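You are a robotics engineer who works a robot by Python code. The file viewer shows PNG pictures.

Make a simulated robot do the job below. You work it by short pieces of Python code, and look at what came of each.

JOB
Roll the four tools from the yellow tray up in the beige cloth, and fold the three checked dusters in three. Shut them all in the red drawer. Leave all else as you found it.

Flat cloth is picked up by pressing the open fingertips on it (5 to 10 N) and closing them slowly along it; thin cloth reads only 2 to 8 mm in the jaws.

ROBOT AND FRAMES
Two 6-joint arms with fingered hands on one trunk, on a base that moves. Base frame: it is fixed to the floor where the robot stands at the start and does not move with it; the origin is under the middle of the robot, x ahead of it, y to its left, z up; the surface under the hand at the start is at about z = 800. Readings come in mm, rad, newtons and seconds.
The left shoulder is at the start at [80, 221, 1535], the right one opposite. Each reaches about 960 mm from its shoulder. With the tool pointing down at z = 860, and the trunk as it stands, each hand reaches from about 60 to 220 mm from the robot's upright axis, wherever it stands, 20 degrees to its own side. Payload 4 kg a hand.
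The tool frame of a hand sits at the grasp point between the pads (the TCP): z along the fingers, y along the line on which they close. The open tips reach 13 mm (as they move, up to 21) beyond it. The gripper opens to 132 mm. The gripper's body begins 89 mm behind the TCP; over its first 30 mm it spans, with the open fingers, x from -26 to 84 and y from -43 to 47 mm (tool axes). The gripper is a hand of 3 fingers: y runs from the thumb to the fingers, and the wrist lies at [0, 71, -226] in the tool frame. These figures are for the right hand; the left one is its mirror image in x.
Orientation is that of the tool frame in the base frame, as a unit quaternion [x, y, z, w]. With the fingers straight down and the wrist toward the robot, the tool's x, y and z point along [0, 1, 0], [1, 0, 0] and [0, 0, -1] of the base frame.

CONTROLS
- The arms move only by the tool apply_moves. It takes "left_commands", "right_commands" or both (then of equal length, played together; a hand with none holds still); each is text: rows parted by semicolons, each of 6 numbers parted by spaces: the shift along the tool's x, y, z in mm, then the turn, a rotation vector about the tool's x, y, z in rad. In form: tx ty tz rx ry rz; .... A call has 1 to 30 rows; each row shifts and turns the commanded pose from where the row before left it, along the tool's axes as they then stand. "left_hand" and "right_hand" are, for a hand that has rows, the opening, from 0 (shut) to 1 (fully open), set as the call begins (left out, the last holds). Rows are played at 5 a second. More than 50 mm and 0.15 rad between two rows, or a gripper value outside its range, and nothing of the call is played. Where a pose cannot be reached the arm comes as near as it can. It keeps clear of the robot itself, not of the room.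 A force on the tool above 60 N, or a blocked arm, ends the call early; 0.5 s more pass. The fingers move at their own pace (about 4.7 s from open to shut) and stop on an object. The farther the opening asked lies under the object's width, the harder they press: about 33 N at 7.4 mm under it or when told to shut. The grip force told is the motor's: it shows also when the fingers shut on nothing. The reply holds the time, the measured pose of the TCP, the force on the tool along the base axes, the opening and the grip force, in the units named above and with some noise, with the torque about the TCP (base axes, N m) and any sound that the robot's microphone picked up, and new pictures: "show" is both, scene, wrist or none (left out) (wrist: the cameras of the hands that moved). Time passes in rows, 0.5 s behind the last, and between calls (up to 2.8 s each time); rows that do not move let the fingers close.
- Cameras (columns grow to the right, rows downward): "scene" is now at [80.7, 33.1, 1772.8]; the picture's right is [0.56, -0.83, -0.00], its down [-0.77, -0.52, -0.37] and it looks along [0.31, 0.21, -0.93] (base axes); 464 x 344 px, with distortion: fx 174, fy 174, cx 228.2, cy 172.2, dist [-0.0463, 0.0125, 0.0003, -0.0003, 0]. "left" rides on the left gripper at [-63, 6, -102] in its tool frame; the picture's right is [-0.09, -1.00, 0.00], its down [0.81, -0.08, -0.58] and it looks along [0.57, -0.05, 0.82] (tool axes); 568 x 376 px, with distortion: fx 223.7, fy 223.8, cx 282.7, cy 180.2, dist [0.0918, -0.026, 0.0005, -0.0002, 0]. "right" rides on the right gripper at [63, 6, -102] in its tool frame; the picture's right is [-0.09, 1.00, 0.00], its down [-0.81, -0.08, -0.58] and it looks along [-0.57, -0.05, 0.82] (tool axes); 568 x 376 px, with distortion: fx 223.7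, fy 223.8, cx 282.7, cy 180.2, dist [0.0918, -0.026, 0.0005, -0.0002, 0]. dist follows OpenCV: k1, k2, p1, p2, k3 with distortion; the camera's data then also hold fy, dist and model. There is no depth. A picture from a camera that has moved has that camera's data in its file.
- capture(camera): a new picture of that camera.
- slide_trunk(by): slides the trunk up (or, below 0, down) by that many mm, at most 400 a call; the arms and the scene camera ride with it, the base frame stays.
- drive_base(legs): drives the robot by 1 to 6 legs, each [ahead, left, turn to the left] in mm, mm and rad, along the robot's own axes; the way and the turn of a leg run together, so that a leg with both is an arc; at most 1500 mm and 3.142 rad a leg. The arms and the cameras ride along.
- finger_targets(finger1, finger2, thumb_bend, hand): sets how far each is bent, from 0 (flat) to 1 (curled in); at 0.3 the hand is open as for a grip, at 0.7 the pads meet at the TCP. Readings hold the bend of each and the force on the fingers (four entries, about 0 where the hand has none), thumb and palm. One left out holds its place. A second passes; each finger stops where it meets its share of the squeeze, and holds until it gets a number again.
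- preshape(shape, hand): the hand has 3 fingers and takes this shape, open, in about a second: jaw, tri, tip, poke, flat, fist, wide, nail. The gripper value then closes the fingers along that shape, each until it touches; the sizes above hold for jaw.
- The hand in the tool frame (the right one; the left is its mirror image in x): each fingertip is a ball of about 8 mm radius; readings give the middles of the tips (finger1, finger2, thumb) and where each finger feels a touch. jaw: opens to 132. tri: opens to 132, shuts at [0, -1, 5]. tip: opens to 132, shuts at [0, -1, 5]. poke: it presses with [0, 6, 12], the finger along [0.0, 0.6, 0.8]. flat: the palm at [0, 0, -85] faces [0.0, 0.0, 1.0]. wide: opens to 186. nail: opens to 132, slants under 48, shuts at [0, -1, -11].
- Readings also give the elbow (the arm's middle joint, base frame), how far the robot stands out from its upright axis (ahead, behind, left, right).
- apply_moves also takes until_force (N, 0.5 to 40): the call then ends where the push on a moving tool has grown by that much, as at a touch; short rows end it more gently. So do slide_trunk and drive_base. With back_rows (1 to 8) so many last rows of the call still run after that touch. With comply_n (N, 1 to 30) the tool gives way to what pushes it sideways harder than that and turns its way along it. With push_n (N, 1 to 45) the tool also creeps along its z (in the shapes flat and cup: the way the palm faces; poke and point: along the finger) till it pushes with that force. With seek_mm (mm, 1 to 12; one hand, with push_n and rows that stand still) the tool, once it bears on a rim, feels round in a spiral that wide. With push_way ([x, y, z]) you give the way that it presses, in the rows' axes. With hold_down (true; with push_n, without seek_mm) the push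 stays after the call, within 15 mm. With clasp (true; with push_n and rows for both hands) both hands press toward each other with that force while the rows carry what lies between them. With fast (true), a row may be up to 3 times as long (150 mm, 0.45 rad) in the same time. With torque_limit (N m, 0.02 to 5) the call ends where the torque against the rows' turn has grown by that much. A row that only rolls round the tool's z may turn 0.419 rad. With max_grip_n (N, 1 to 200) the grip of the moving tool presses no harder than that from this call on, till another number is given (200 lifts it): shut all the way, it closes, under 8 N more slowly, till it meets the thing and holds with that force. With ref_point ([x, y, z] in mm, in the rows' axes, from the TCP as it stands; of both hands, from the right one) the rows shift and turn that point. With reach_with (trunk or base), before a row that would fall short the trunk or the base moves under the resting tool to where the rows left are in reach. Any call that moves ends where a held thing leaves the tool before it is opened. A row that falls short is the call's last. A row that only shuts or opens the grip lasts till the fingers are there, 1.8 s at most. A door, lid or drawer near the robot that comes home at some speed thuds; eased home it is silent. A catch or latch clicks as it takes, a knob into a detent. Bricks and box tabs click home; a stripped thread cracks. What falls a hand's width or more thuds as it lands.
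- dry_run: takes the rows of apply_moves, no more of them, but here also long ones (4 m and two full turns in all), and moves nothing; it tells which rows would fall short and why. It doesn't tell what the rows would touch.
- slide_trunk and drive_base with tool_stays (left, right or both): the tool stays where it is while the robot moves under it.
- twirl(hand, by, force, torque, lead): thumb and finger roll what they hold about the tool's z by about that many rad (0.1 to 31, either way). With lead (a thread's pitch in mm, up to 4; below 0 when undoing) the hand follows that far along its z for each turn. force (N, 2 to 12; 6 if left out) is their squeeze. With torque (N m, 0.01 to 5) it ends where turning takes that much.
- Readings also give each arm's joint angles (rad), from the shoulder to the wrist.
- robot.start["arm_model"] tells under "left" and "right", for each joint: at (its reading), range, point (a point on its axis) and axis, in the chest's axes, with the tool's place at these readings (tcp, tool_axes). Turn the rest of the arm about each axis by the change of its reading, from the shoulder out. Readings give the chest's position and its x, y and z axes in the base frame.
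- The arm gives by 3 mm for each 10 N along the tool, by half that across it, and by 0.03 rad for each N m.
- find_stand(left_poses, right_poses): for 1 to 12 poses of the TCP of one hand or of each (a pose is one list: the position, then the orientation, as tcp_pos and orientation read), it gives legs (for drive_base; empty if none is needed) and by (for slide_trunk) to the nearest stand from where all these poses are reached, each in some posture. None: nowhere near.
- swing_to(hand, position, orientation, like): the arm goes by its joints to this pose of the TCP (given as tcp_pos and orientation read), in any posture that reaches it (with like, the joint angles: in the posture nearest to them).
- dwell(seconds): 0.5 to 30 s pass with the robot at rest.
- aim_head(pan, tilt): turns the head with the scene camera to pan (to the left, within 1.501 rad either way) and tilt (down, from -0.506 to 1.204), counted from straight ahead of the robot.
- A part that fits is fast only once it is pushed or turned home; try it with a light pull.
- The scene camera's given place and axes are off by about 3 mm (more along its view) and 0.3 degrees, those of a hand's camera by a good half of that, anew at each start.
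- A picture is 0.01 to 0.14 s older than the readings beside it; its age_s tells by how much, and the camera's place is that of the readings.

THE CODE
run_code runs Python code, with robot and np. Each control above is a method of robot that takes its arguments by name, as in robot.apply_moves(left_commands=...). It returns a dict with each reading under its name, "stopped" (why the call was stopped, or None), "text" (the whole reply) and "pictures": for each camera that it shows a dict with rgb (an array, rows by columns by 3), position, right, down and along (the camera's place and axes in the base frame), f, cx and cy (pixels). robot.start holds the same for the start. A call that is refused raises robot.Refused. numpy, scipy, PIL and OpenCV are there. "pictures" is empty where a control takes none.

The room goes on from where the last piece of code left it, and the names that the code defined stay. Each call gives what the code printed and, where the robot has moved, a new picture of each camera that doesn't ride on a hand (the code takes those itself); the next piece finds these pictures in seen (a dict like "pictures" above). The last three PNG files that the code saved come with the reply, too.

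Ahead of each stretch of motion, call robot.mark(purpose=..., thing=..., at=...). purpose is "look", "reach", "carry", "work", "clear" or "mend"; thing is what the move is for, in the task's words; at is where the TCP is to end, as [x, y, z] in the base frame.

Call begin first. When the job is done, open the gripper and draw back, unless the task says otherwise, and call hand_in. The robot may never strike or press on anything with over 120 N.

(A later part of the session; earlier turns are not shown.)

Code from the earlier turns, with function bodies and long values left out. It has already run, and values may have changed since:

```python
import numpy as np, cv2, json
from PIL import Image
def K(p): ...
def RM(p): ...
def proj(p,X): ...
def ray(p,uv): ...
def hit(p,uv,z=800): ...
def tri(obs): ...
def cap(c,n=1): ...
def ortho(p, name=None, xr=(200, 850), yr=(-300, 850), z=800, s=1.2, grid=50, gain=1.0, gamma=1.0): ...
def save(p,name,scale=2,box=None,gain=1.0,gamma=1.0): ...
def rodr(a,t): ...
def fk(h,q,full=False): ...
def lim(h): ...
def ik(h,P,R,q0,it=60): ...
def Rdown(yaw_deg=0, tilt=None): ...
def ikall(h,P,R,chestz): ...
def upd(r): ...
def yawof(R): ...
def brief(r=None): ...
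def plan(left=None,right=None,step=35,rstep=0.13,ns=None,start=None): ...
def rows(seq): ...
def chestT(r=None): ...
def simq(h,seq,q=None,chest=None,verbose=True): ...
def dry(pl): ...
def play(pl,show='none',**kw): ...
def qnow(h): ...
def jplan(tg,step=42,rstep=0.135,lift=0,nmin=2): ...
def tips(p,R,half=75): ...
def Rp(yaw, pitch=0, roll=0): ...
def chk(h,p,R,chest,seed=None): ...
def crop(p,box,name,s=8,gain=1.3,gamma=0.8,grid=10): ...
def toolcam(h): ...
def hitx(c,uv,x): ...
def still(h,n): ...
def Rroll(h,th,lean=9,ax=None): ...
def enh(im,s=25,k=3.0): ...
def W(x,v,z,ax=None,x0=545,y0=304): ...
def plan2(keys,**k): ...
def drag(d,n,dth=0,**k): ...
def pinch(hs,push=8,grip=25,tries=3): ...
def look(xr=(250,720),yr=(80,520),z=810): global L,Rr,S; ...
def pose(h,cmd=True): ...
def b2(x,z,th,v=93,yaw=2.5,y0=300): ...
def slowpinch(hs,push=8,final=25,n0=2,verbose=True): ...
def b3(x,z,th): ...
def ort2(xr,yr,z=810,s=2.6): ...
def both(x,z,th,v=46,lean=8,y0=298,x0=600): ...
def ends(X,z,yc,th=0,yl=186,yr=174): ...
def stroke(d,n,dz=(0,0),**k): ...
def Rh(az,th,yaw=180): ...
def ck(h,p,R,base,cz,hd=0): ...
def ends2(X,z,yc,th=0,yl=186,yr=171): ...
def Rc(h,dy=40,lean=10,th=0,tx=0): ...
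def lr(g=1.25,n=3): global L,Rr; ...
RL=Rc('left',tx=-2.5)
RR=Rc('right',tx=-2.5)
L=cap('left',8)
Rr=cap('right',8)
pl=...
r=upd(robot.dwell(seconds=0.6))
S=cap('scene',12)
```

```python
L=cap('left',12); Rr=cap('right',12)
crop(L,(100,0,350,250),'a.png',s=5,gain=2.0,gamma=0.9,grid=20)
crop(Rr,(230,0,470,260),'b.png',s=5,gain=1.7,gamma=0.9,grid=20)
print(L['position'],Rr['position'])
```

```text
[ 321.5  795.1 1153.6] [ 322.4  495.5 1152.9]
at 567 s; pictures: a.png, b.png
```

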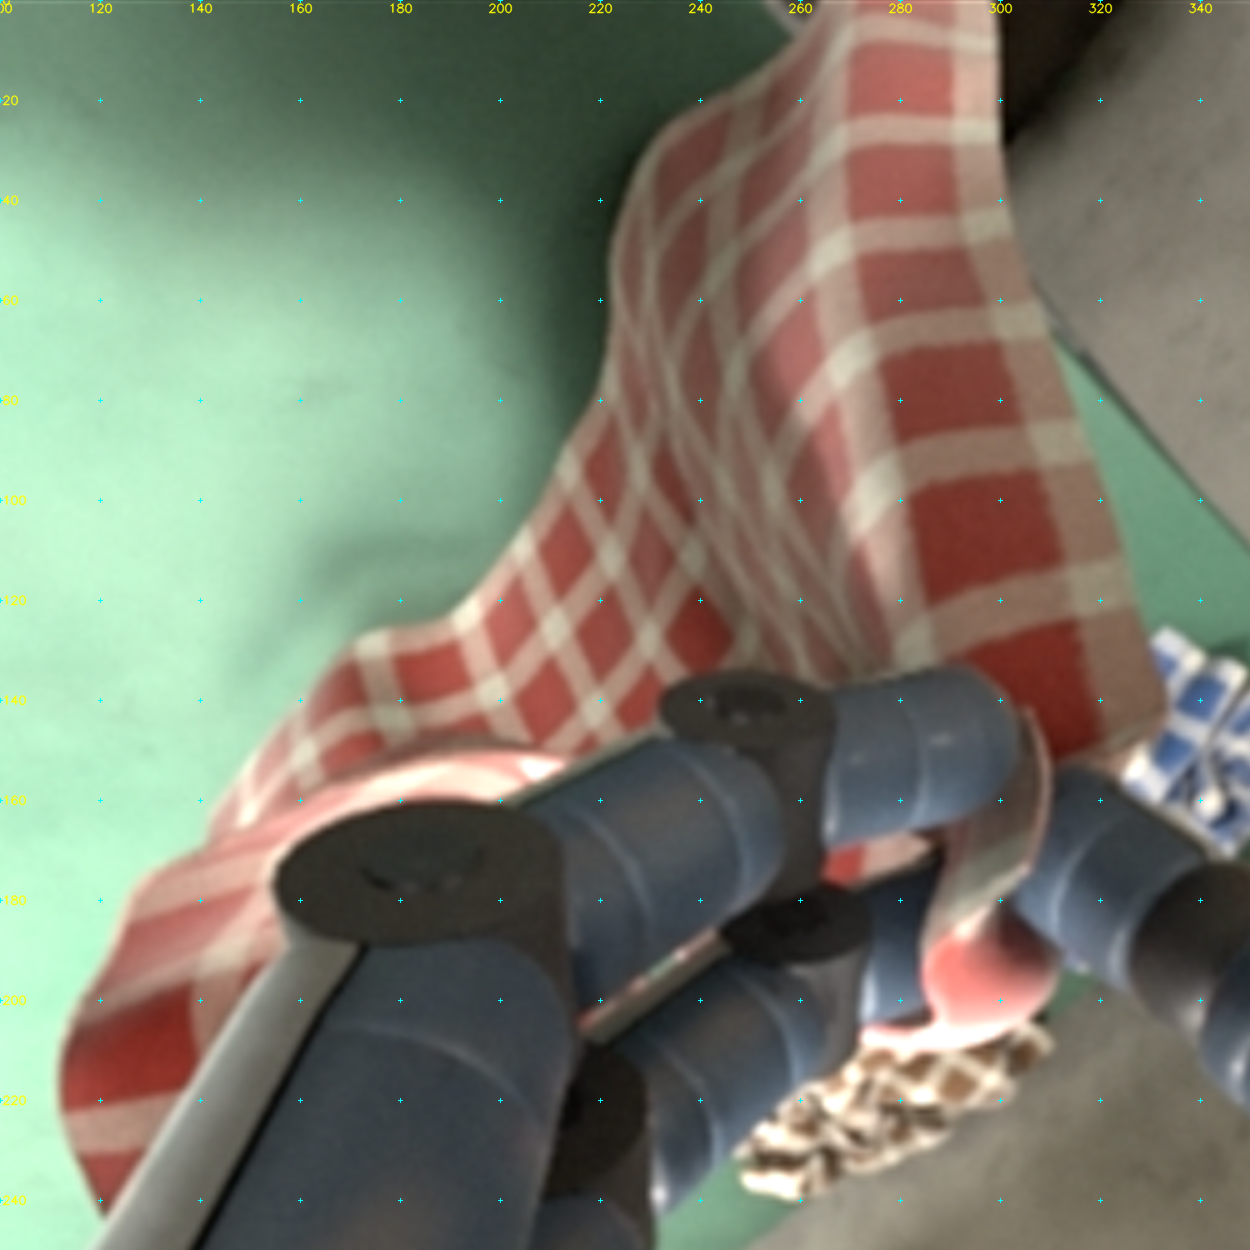

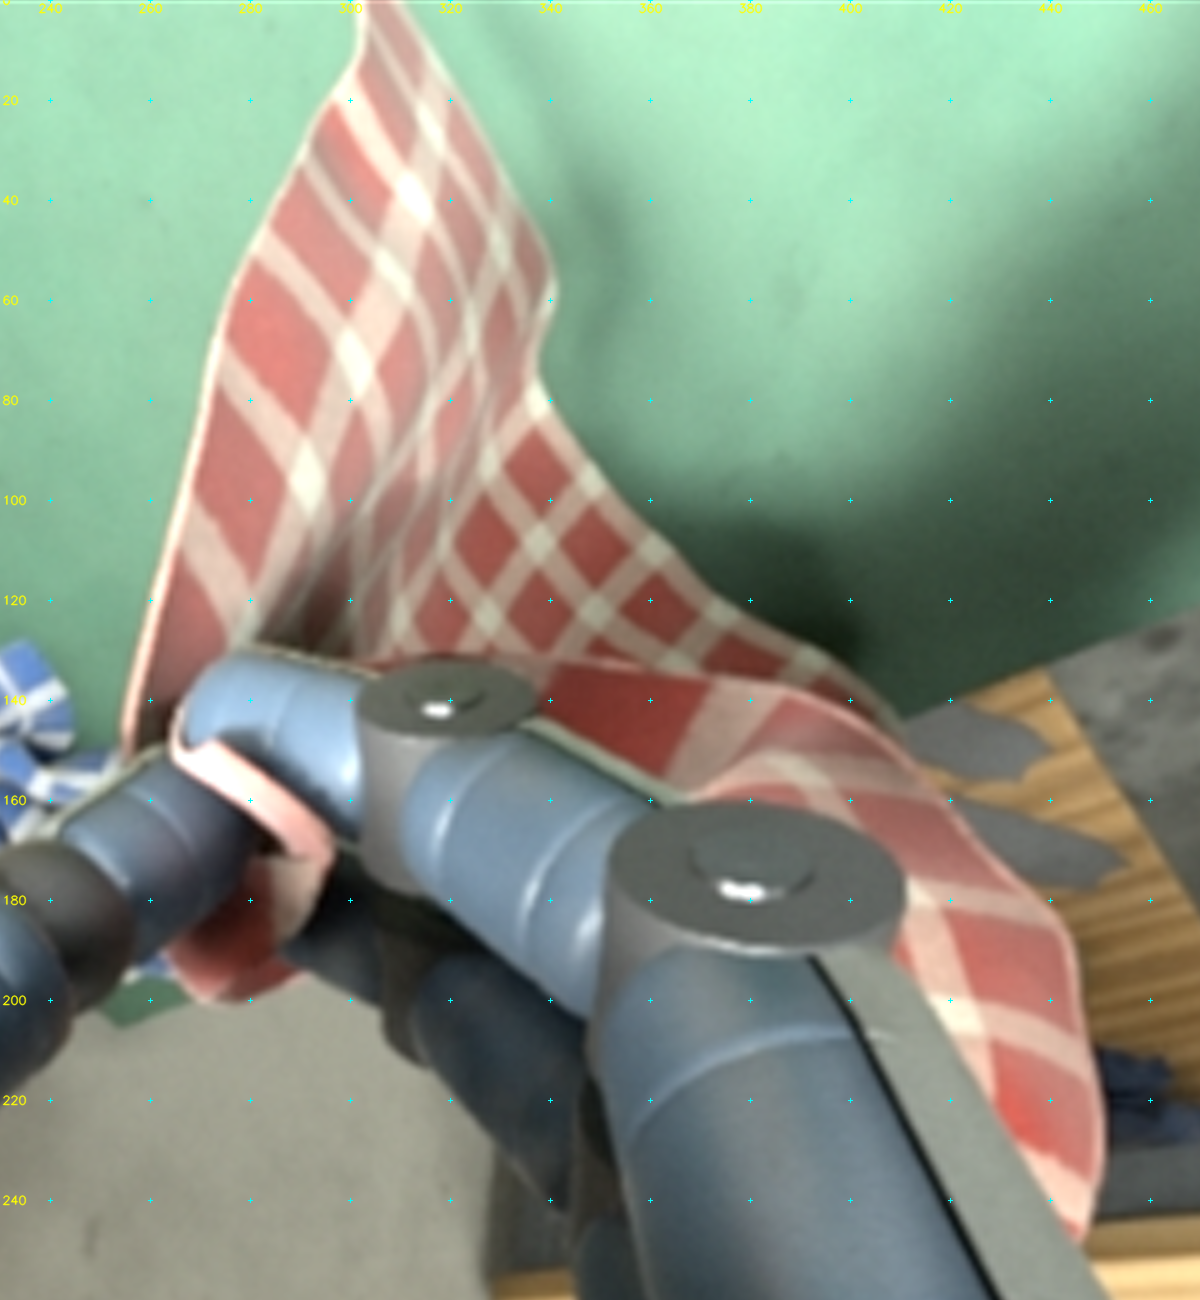

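```python
robot.mark(purpose='carry',thing='red checked duster to the drawer',at=[200,565,1020])
r=upd(robot.drive_base(legs=[[-235,-112,0]])); brief()
def hold(x,z,yc,v,th=15,dl=25,dr=35): return {'left':([x,yc+v,z],Rc('left',dl,0,th)),'right':([x,yc-v,z],Rc('right',dr,0,th))}
pl=plan2([hold(195,1010,445,118)],step=18)
for h in pl: simq(h,pl[h])
r=play(pl); r=upd(robot.dwell(seconds=0.8)); brief()
lr(1.3,8); S=cap('scene',12); crop(S,(170,140,330,270),'a.png',s=7,gain=1.2,gamma=0.85,grid=0)
```

```text
t 569.5 stopped None base [-281.1, 545.8, -0.002] chest z 1439.7
  left [171.2, 637.9, 1073.3] yaw -140.0 z [ 0.37 -0.01 -0.93] F [0.2, -0.5, -1.1] open 10.1 grip 11.1 ff [0.0, 0.0, 0.0, 0.1, 0.0, 0.0] q [-0.64 -0.07  2.38 -0.88 -1.64 -2.13]
  right [170.8, 430.9, 1073.4] yaw 139.9 z [ 0.37 -0.01 -0.93] F [-0.5, 0.2, -0.5] open 0.0 grip 11.6 ff [0.1, 0.0, 0.1, 0.0, 0.1, 0.0] q [-0.57 -0.11  2.42 -0.84 -1.61 -2.17]
  >> stops so far: 1
left rows 7 worst err 0.2 min margin 0.20 end q [-0.71  0.03  2.09 -0.78 -1.53 -2.17]
right rows 7 worst err 0.0 min margin 0.16 end q [-0.14 -0.17  2.3  -0.5  -1.34 -2.42]
t 573.6 stopped None base [-281.8, 546.3, 0.002] chest z 1439.8
  left [191.3, 561.1, 1011.4] yaw -154.2 z [ 0.26 -0.   -0.97] F [-0.5, -0.3, -0.7] open 10.1 grip 11.5 ff [0.0, 0.0, 0.0, 0.0, 0.0, 0.0] q [-0.72  0.03  2.09 -0.78 -1.54 -2.17]
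  right [191.5, 324.9, 1011.0] yaw 143.9 z [ 0.26  0.   -0.97] F [-0.5, 0.8, 0.2] open 0.0 grip 11.1 ff [0.1, 0.0, 0.0, 0.0, 0.1, 0.1] q [-0.14 -0.18  2.31 -0.5  -1.34 -2.42]
  >> stops so far: 1
at 575 s; pictures: scene, lr.png, a.png
```

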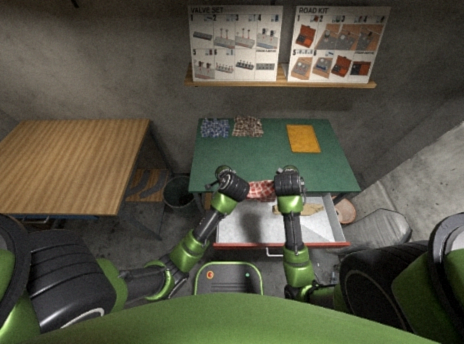

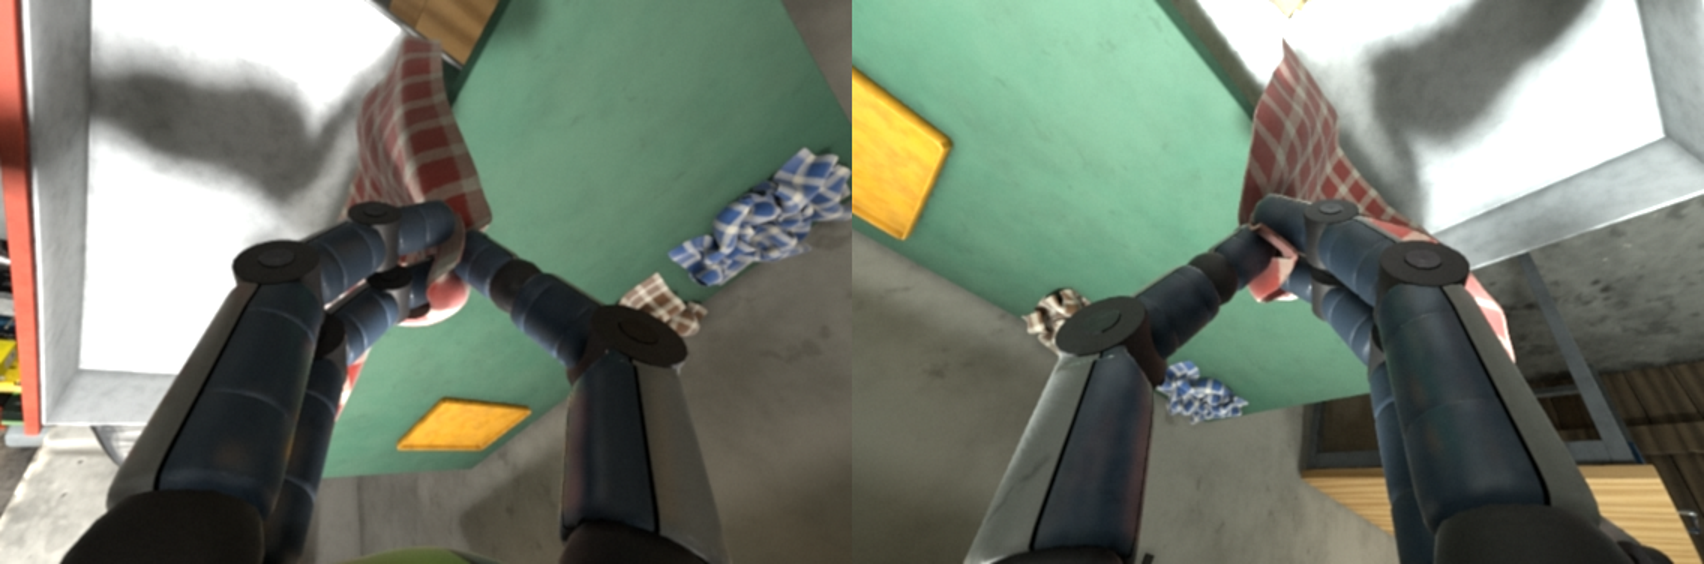

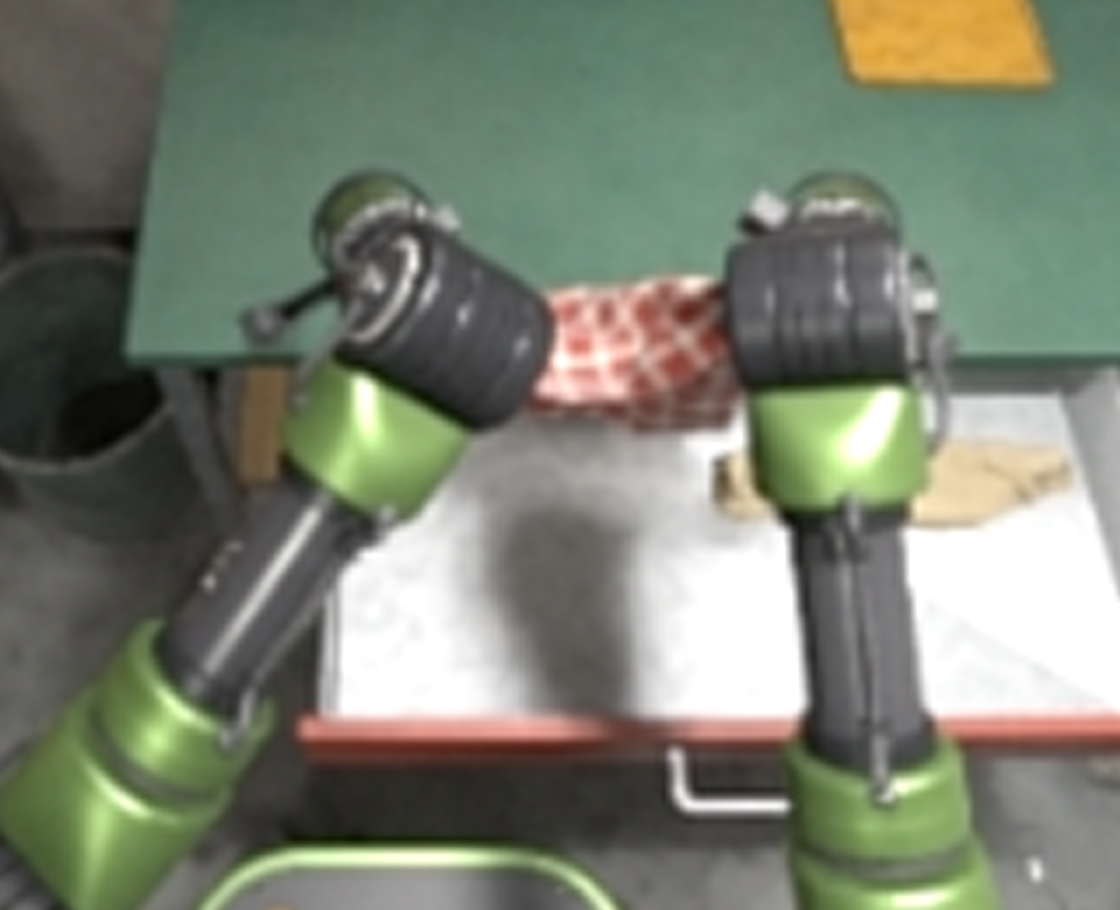

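```python
L=cap('left',12); Rr=cap('right',12); S=cap('scene',24)
crop(L,(210,10,345,170),'a.png',s=7,gain=1.7,gamma=0.9,grid=10)
crop(Rr,(240,10,450,250),'b.png',s=5,gain=1.6,gamma=0.9,grid=10)
crop(S,(235,170,290,212),'c.png',s=18,gain=1.4,gamma=0.85,grid=5)
for z in (700,720,740,760): print(z,np.round(hit(L,(293,27),z)[0]),np.round(hit(Rr,(288,27),z)[0]))
```

```text
700 [261. 614. 700.] [235. 292. 700.]
720 [255. 614. 720.] [229. 291. 720.]
740 [249. 614. 740.] [224. 290. 740.]
760 [242. 614. 760.] [218. 289. 760.]
at 575 s; pictures: a.png, b.png, c.png
```

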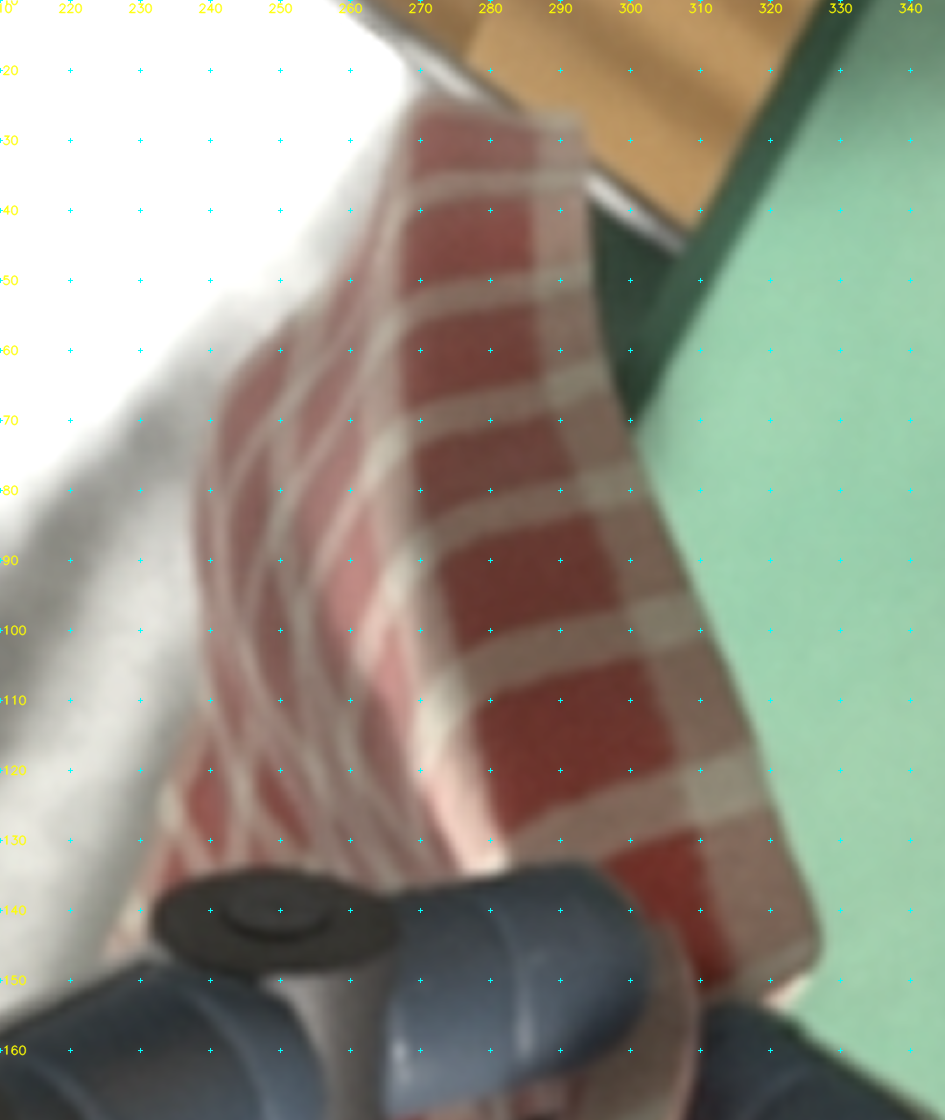

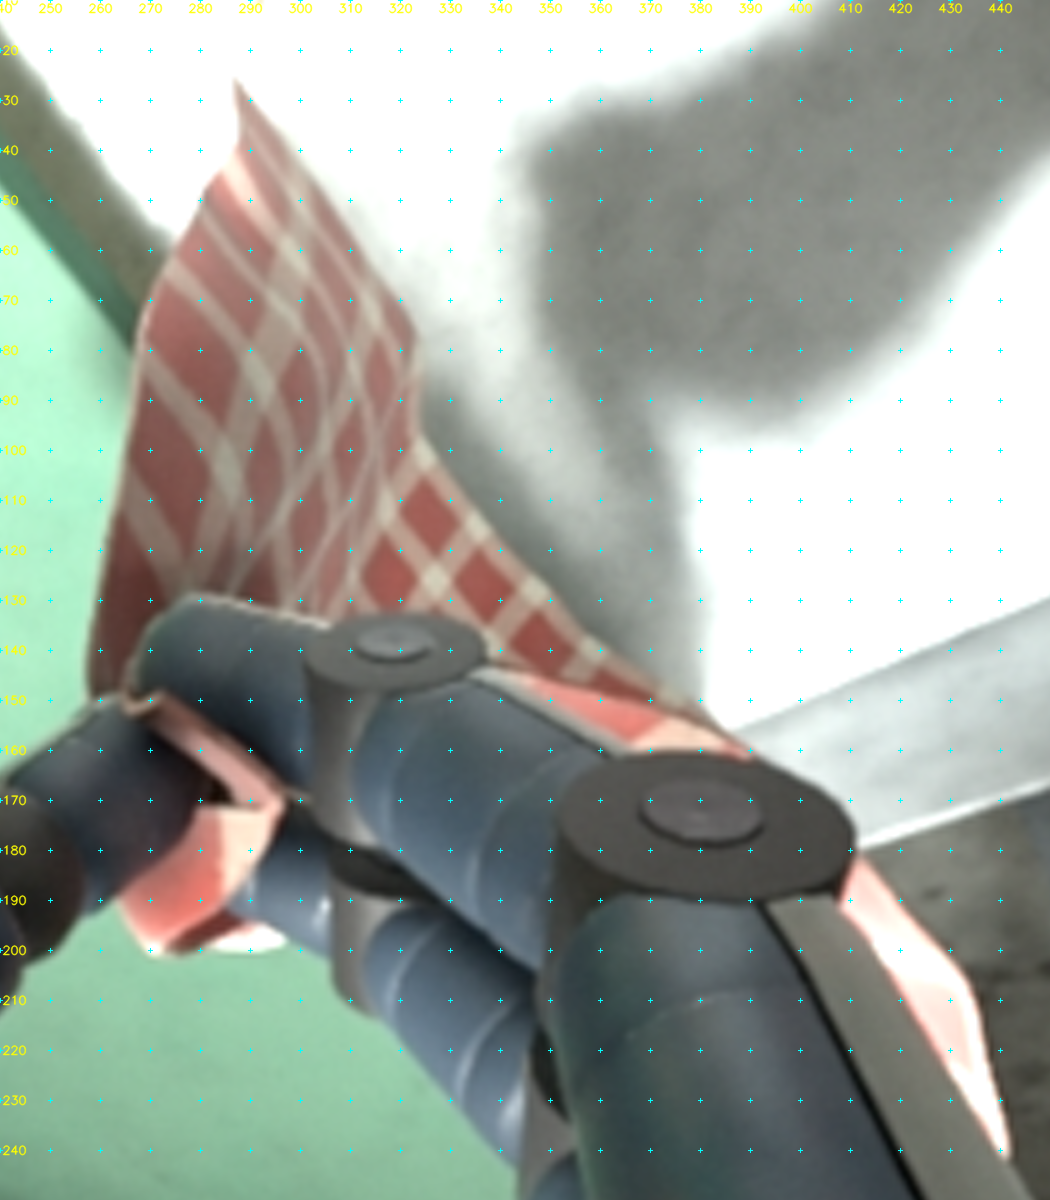

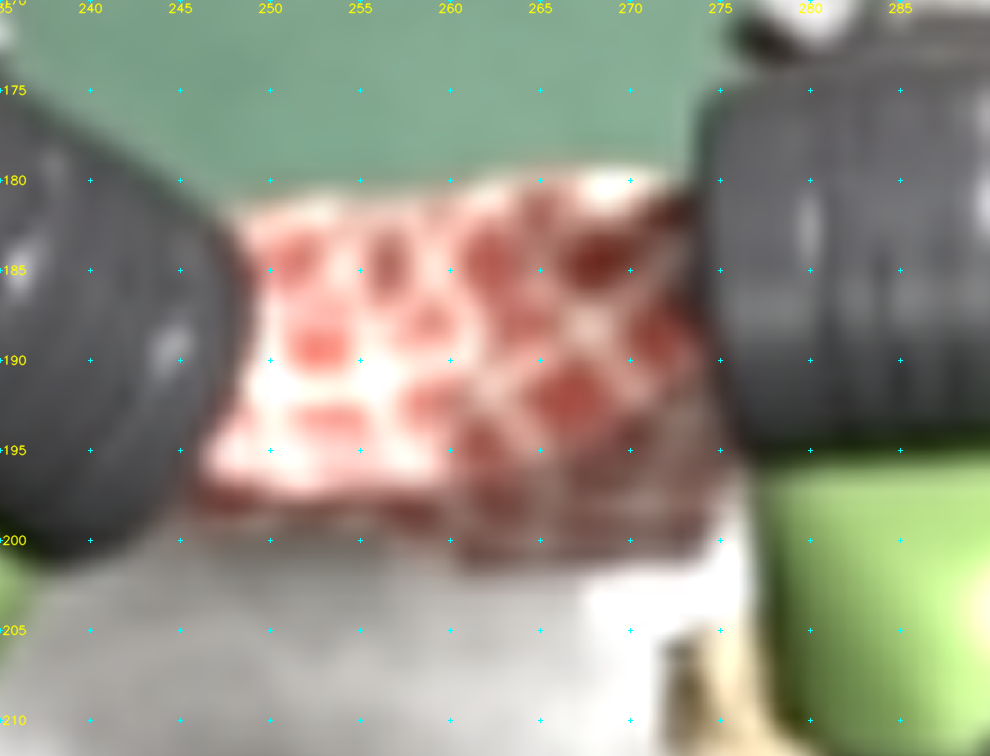

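```python
pl=plan2([hold(125,985,420,134,th=4,dl=25,dr=35)],step=14)
for h in pl: simq(h,pl[h])
r=play(pl); r=upd(robot.dwell(seconds=1.0)); brief()
L=cap('left',12); Rr=cap('right',12); S=cap('scene',24)
lr(1.3,6)
crop(S,(205,165,320,235),'c.png',s=10,gain=1.2,gamma=0.85,grid=10)
crop(Rr,(240,10,450,250),'b.png',s=5,gain=1.6,gamma=0.9,grid=10)
```

```text
left rows 6 worst err 0.2 min margin 0.30 end q [-0.77 -0.01  2.12 -0.7  -1.71 -2.17]
right rows 6 worst err 0.0 min margin 0.21 end q [-0.   -0.26  2.36 -0.39 -1.44 -2.59]
t 578.4 stopped None base [-281.8, 546.3, 0.002] chest z 1439.8
  left [125.0, 554.1, 985.1] yaw -154.9 z [ 0.07  0.   -1.  ] F [-0.3, 0.0, 0.3] open 10.1 grip 10.9 ff [0.0, 0.0, 0.1, 0.0, 0.0, 0.0] q [-0.78 -0.01  2.12 -0.7  -1.72 -2.16]
  right [125.0, 286.3, 985.0] yaw 144.9 z [ 0.07  0.   -1.  ] F [0.2, 0.3, 0.5] open 0.0 grip 11.6 ff [0.0, 0.0, 0.0, 0.0, 0.1, 0.0] q [-0.   -0.27  2.37 -0.39 -1.44 -2.59]
  >> stops so far: 1
at 579 s; pictures: scene, lr.png, c.png, b.png
```

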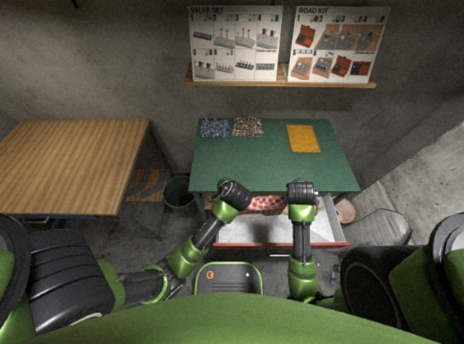

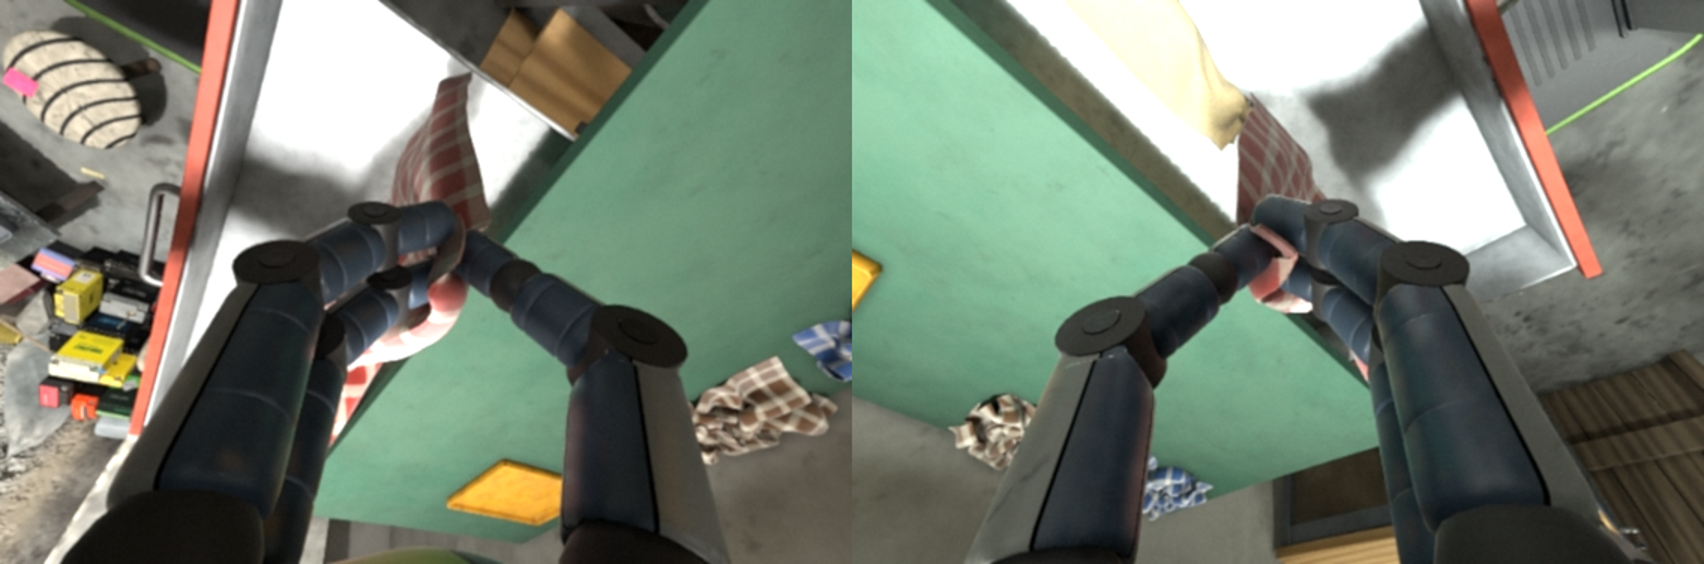

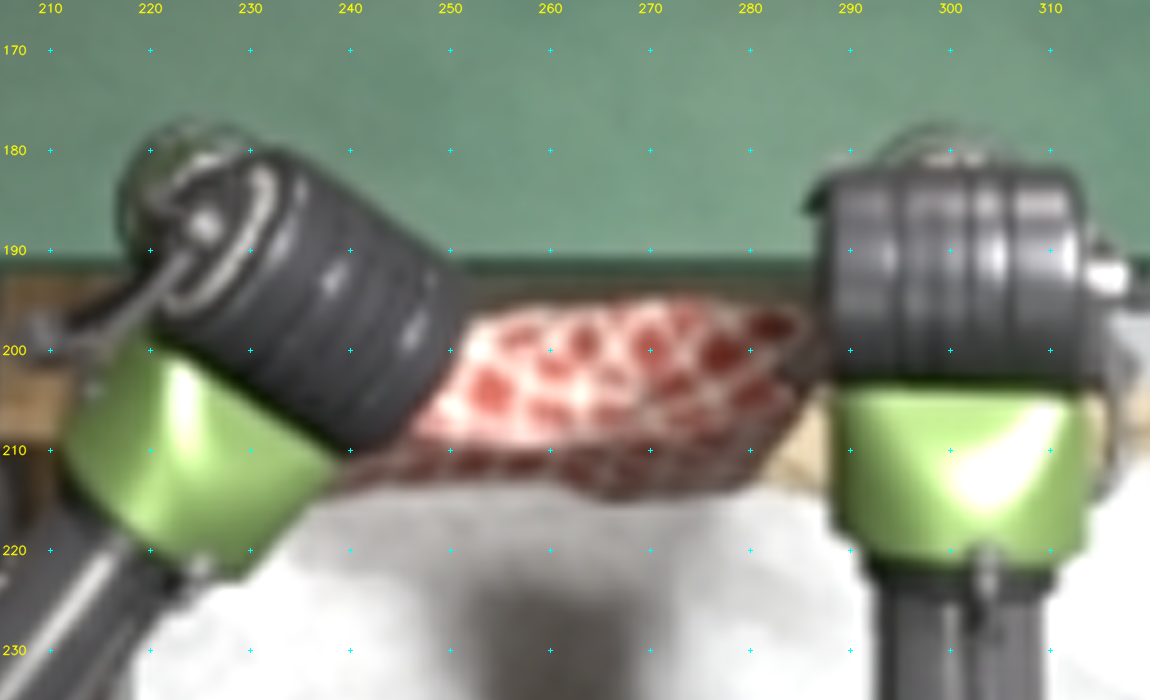

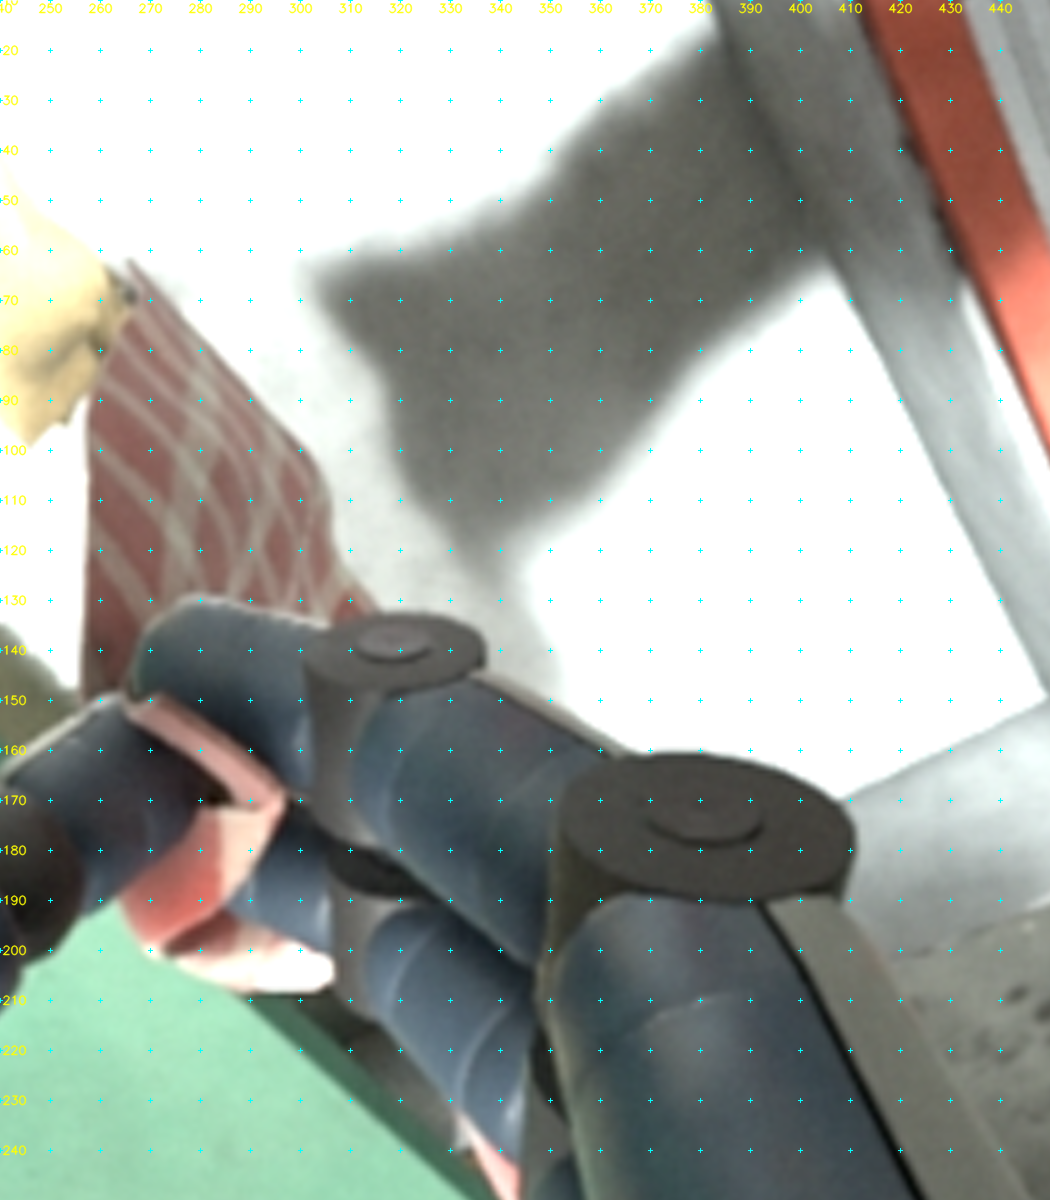

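```python
for z in (700,720,740,760): print(z,np.round(hit(L,(313,49),z)[0]),np.round(hit(Rr,(265.5,62),z)[0]),np.round(hit(Rr,(303,104),z)[0]),np.round(hit(S,(266,215.3),z)[0]),np.round(hit(S,(255,213.2),z)[0]))
robot.mark(purpose='work',thing='red checked duster: fold it in three',at=[55,555,700])
pl=plan2([hold(103,950,420,135,th=2),hold(85,905,420,135,th=0)],step=[12,8])
for h in pl: simq(h,pl[h])
r=play(pl); r=upd(robot.dwell(seconds=0.6)); brief()
L=cap('left',12); Rr=cap('right',12); S=cap('scene',24)
crop(L,(215,20,375,180),'a.png',s=6.5,gain=1.5,gamma=0.9,grid=10)
crop(S,(205,175,320,245),'c.png',s=10,gain=1.2,gamma=0.85,grid=10)
crop(Rr,(200,20,400,180),'b.png',s=6,gain=1.5,gamma=0.9,grid=10)
```

```text
700 [170. 601. 700.] [159. 262. 700.] [153. 349. 700.] [154. 326. 700.] [167. 390. 700.]
720 [165. 601. 720.] [155. 261. 720.] [149. 343. 720.] [147. 331. 720.] [160. 393. 720.]
740 [161. 602. 740.] [150. 260. 740.] [145. 337. 740.] [140. 335. 740.] [153. 396. 740.]
760 [156. 602. 760.] [146. 258. 760.] [141. 331. 760.] [134. 340. 760.] [146. 399. 760.]
left rows 11 worst err 0.1 min margin 0.30 end q [-0.82 -0.12  2.   -0.66 -1.61 -2.  ]
right rows 11 worst err 0.1 min margin 0.21 end q [-0.   -0.4   2.23 -0.4  -1.25 -2.52]
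t 583.2 stopped None base [-281.8, 546.3, 0.002] chest z 1439.8
  left [85.0, 555.1, 905.0] yaw -155.0 z [ 0.  0. -1.] F [-0.4, 0.2, -0.2] open 10.1 grip 10.7 ff [0.0, 0.1, 0.1, 0.0, 0.0, 0.1] q [-0.83 -0.12  2.   -0.67 -1.62 -2.  ]
  right [85.2, 284.3, 904.9] yaw 145.2 z [ 0. -0. -1.] F [0.3, 0.4, 1.0] open 0.0 grip 10.7 ff [0.1, 0.0, 0.1, 0.0, 0.0, 0.1] q [ 0.   -0.4   2.23 -0.4  -1.25 -2.52]
  >> stops so far: 1
at 583 s; pictures: scene, a.png, c.png, b.png
```

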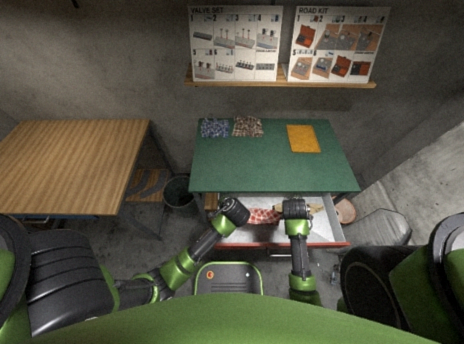

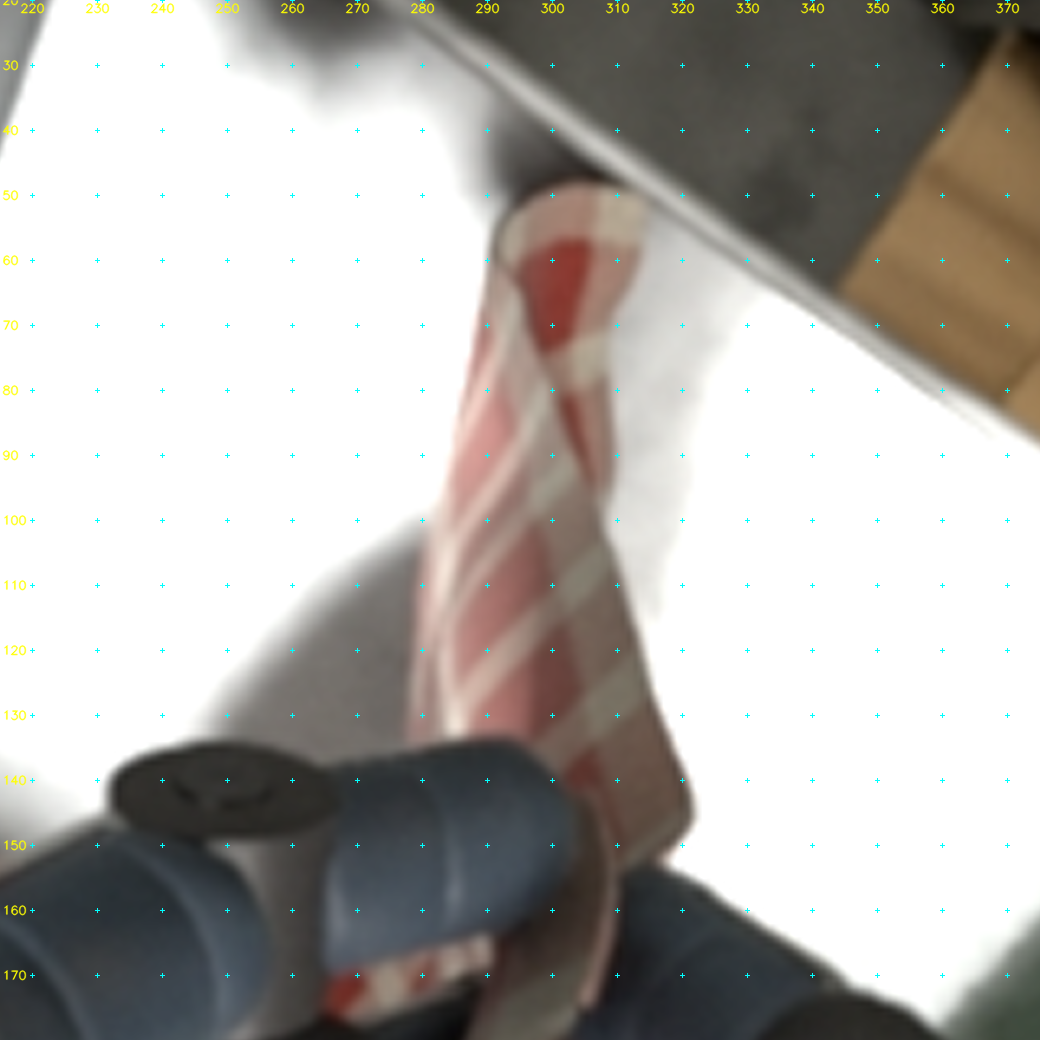

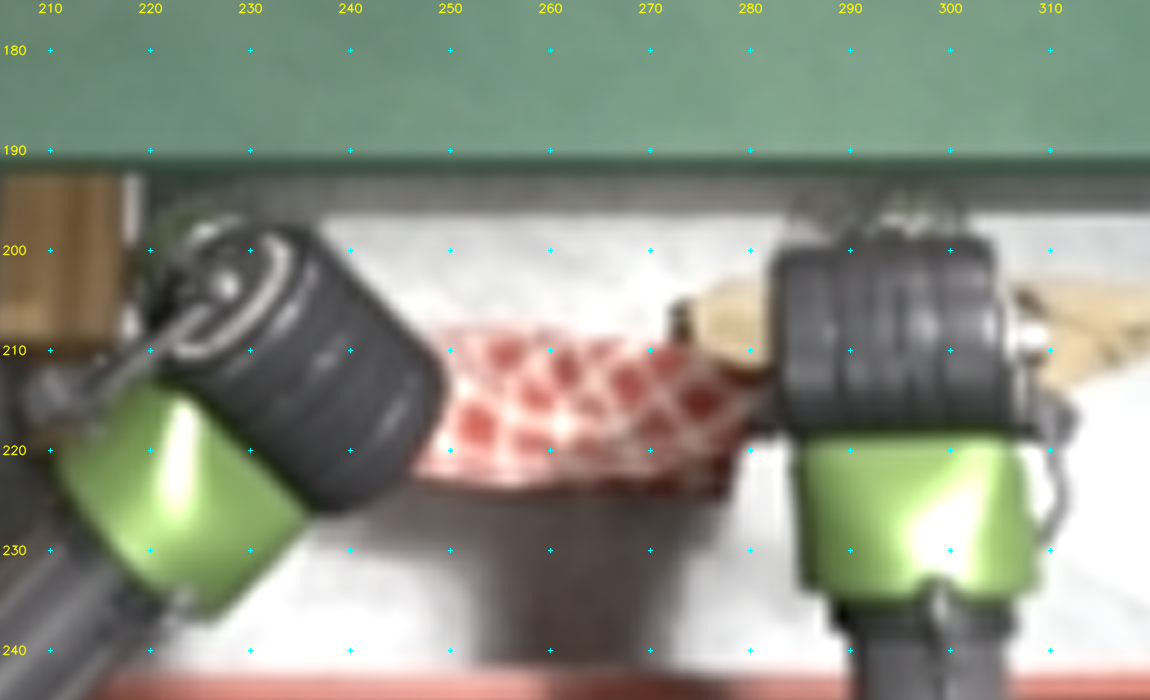

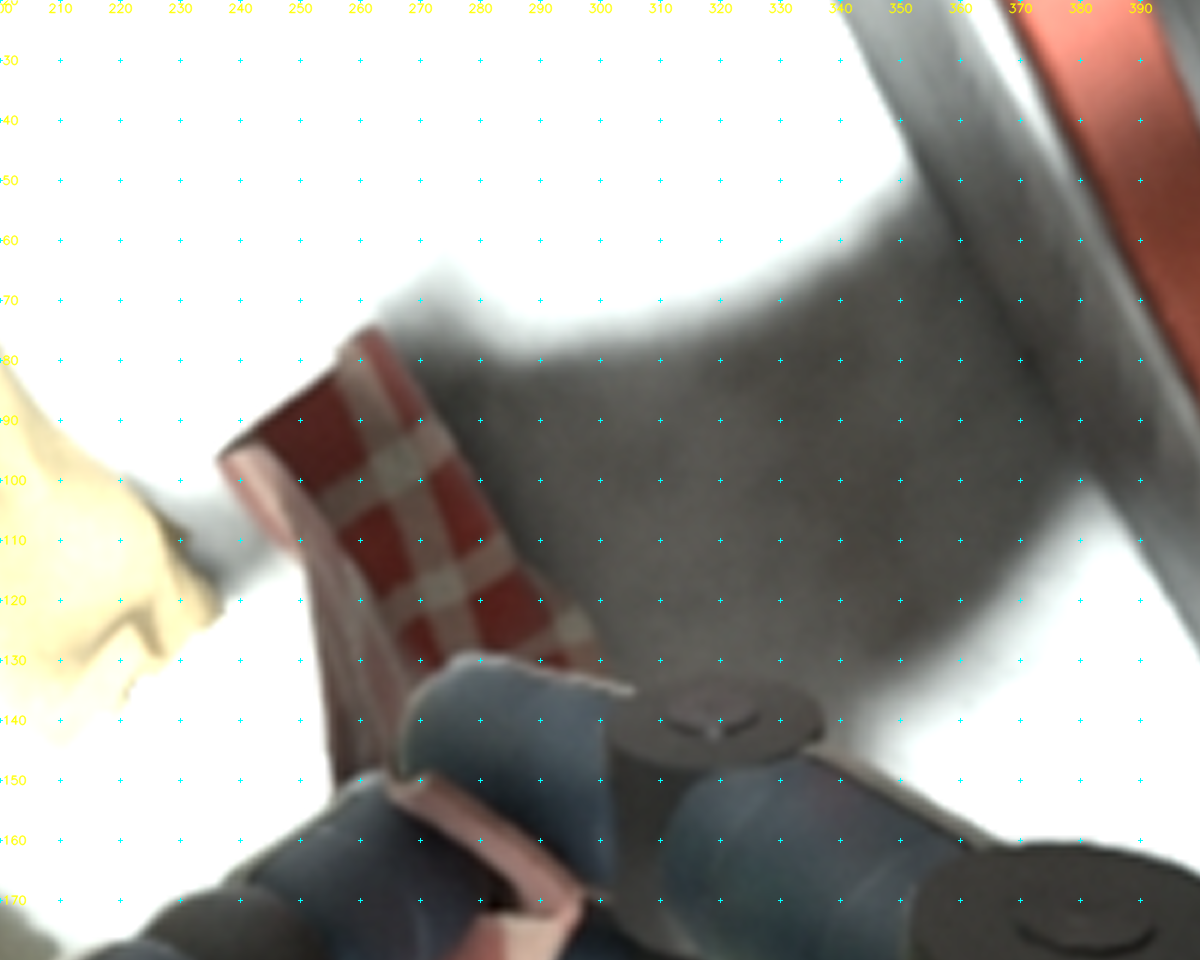

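```python
for uv in [(262,75),(237,97),(258,80),(265,97),(274,118),(295,125),(250,112)]: print('R',uv,[np.round(hit(Rr,uv,z)[0][:2]) for z in (676,700,730,760)])
for uv in [(314,51),(304,48),(292,57),(303,78),(309,95),(280,105)]: print('L',uv,[np.round(hit(L,uv,z)[0][:2]) for z in (676,700,730,760)])
for uv in [(270,225),(256,223.5),(256,207.5)]: print('S',uv,[np.round(hit(S,uv,z)[0][:2]) for z in (676,700,730,800,880)])
lr(1.2,6)
```

```text
R (262, 75) [array([106., 264.]), array([101., 262.]), array([ 96., 259.]), array([ 90., 257.])]
R (237, 97) [array([152., 261.]), array([144., 260.]), array([135., 257.]), array([125., 255.])]
R (258, 80) [array([114., 264.]), array([109., 262.]), array([103., 260.]), array([ 96., 257.])]
R (265, 97) [array([122., 287.]), array([116., 283.]), array([109., 278.]), array([102., 274.])]
R (274, 118) [array([132., 317.]), array([125., 311.]), array([118., 304.]), array([110., 297.])]
R (295, 125) [array([114., 346.]), array([109., 338.]), array([103., 328.]), array([ 97., 318.])]
R (250, 112) [array([153., 288.]), array([145., 284.]), array([135., 279.]), array([126., 275.])]
L (314, 51) [array([105., 603.]), array([101., 603.]), array([ 96., 604.]), array([ 91., 604.])]
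L (304, 48) [array([ 92., 599.]), array([ 89., 600.]), array([ 85., 601.]), array([ 82., 602.])]
L (292, 57) [array([ 84., 583.]), array([ 82., 585.]), array([ 79., 588.]), array([ 76., 590.])]
L (303, 78) [array([110., 570.]), array([106., 573.]), array([100., 577.]), array([ 95., 580.])]
L (309, 95) [array([129., 556.]), array([124., 560.]), array([117., 565.]), array([110., 570.])]
L (280, 105) [array([101., 524.]), array([ 97., 530.]), array([ 93., 538.]), array([ 88., 546.])]
S (270, 225) [array([104., 304.]), array([ 97., 310.]), array([ 88., 317.]), array([ 69., 334.]), array([ 46., 353.])]
S (256, 223.5) [array([113., 385.]), array([106., 389.]), array([ 97., 394.]), array([ 77., 405.]), array([ 53., 418.])]
S (256, 207.5) [array([211., 377.]), array([202., 381.]), array([190., 386.]), array([163., 398.]), array([132., 411.])]
at 583 s; pictures: lr.png
```

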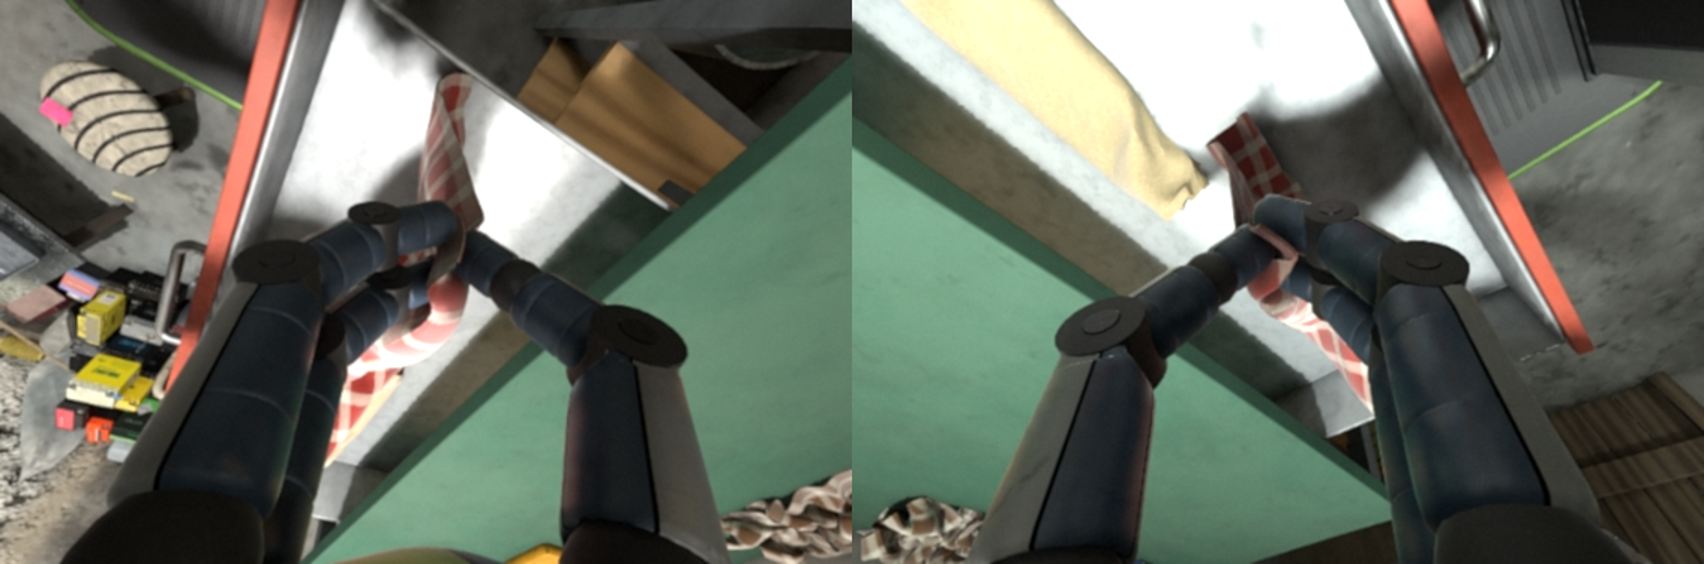

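```python
robot.mark(purpose='mend',thing='red checked duster: land its bottom edge trailing',at=[10,540,845])
pl=plan2([hold(110,958,408,137,th=0),hold(182,962,406,137,th=0),hold(165,936,406,137,th=0),hold(90,905,406,137,th=0),hold(25,862,406,137,th=0)],step=[18,16,10,12,12])
for h in pl: simq(h,pl[h])
r=play(pl); r=upd(robot.dwell(seconds=0.5)); brief()
def view(xr=(-40,270),yr=(200,640),z=680,s=2.3,g=1.1):
    global L,Rr,S
    L=cap('left',10); Rr=cap('right',10); S=cap('scene',20)
    a=ortho(Rr,None,xr=xr,yr=yr,z=z,s=s,grid=20,gain=g*1.1,gamma=0.9); b=ortho(L,None,xr=xr,yr=yr,z=z,s=s,grid=20,gain=g*1.1,gamma=0.9)
    n=a.shape[1]//2
    Image.fromarray(np.hstack([b[:,:n],a[:,n:]])).save('o.png')
    ortho(S,'o2.png',xr=xr,yr=yr,z=z,s=s,grid=20,gain=g,gamma=0.9)
    Image.fromarray(np.hstack([np.clip(L['rgb']*1.2,0,255),np.clip(Rr['rgb']*1.2,0,255)]).astype(np.uint8)).resize((1704,564),Image.BICUBIC).save('lr.png')
view()
```

```text
left rows 27 worst err 0.3 min margin 0.29 end q [-0.99 -0.21  1.96 -0.69 -1.61 -1.79]
right rows 27 worst err 0.3 min margin 0.26 end q [ 0.09 -0.58  2.21 -0.38 -1.04 -2.53]
t 590.0 stopped None base [-281.8, 546.3, 0.002] chest z 1439.8
  left [25.2, 542.8, 862.2] yaw -155.0 z [-0. -0. -1.] F [-0.3, 0.2, 0.0] open 10.1 grip 10.4 ff [0.0, 0.0, 0.0, 0.0, 0.1, 0.0] q [-1.   -0.21  1.96 -0.69 -1.62 -1.78]
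  right [25.2, 269.4, 862.0] yaw 145.2 z [ 0.    0.01 -1.  ] F [0.1, 0.4, 0.4] open 0.0 grip 10.9 ff [0.0, 0.1, 0.0, 0.0, 0.1, 0.0] q [ 0.1  -0.58  2.21 -0.37 -1.03 -2.54]
  >> stops so far: 1
at 590 s; pictures: scene, o.png, o2.png, lr.png
```

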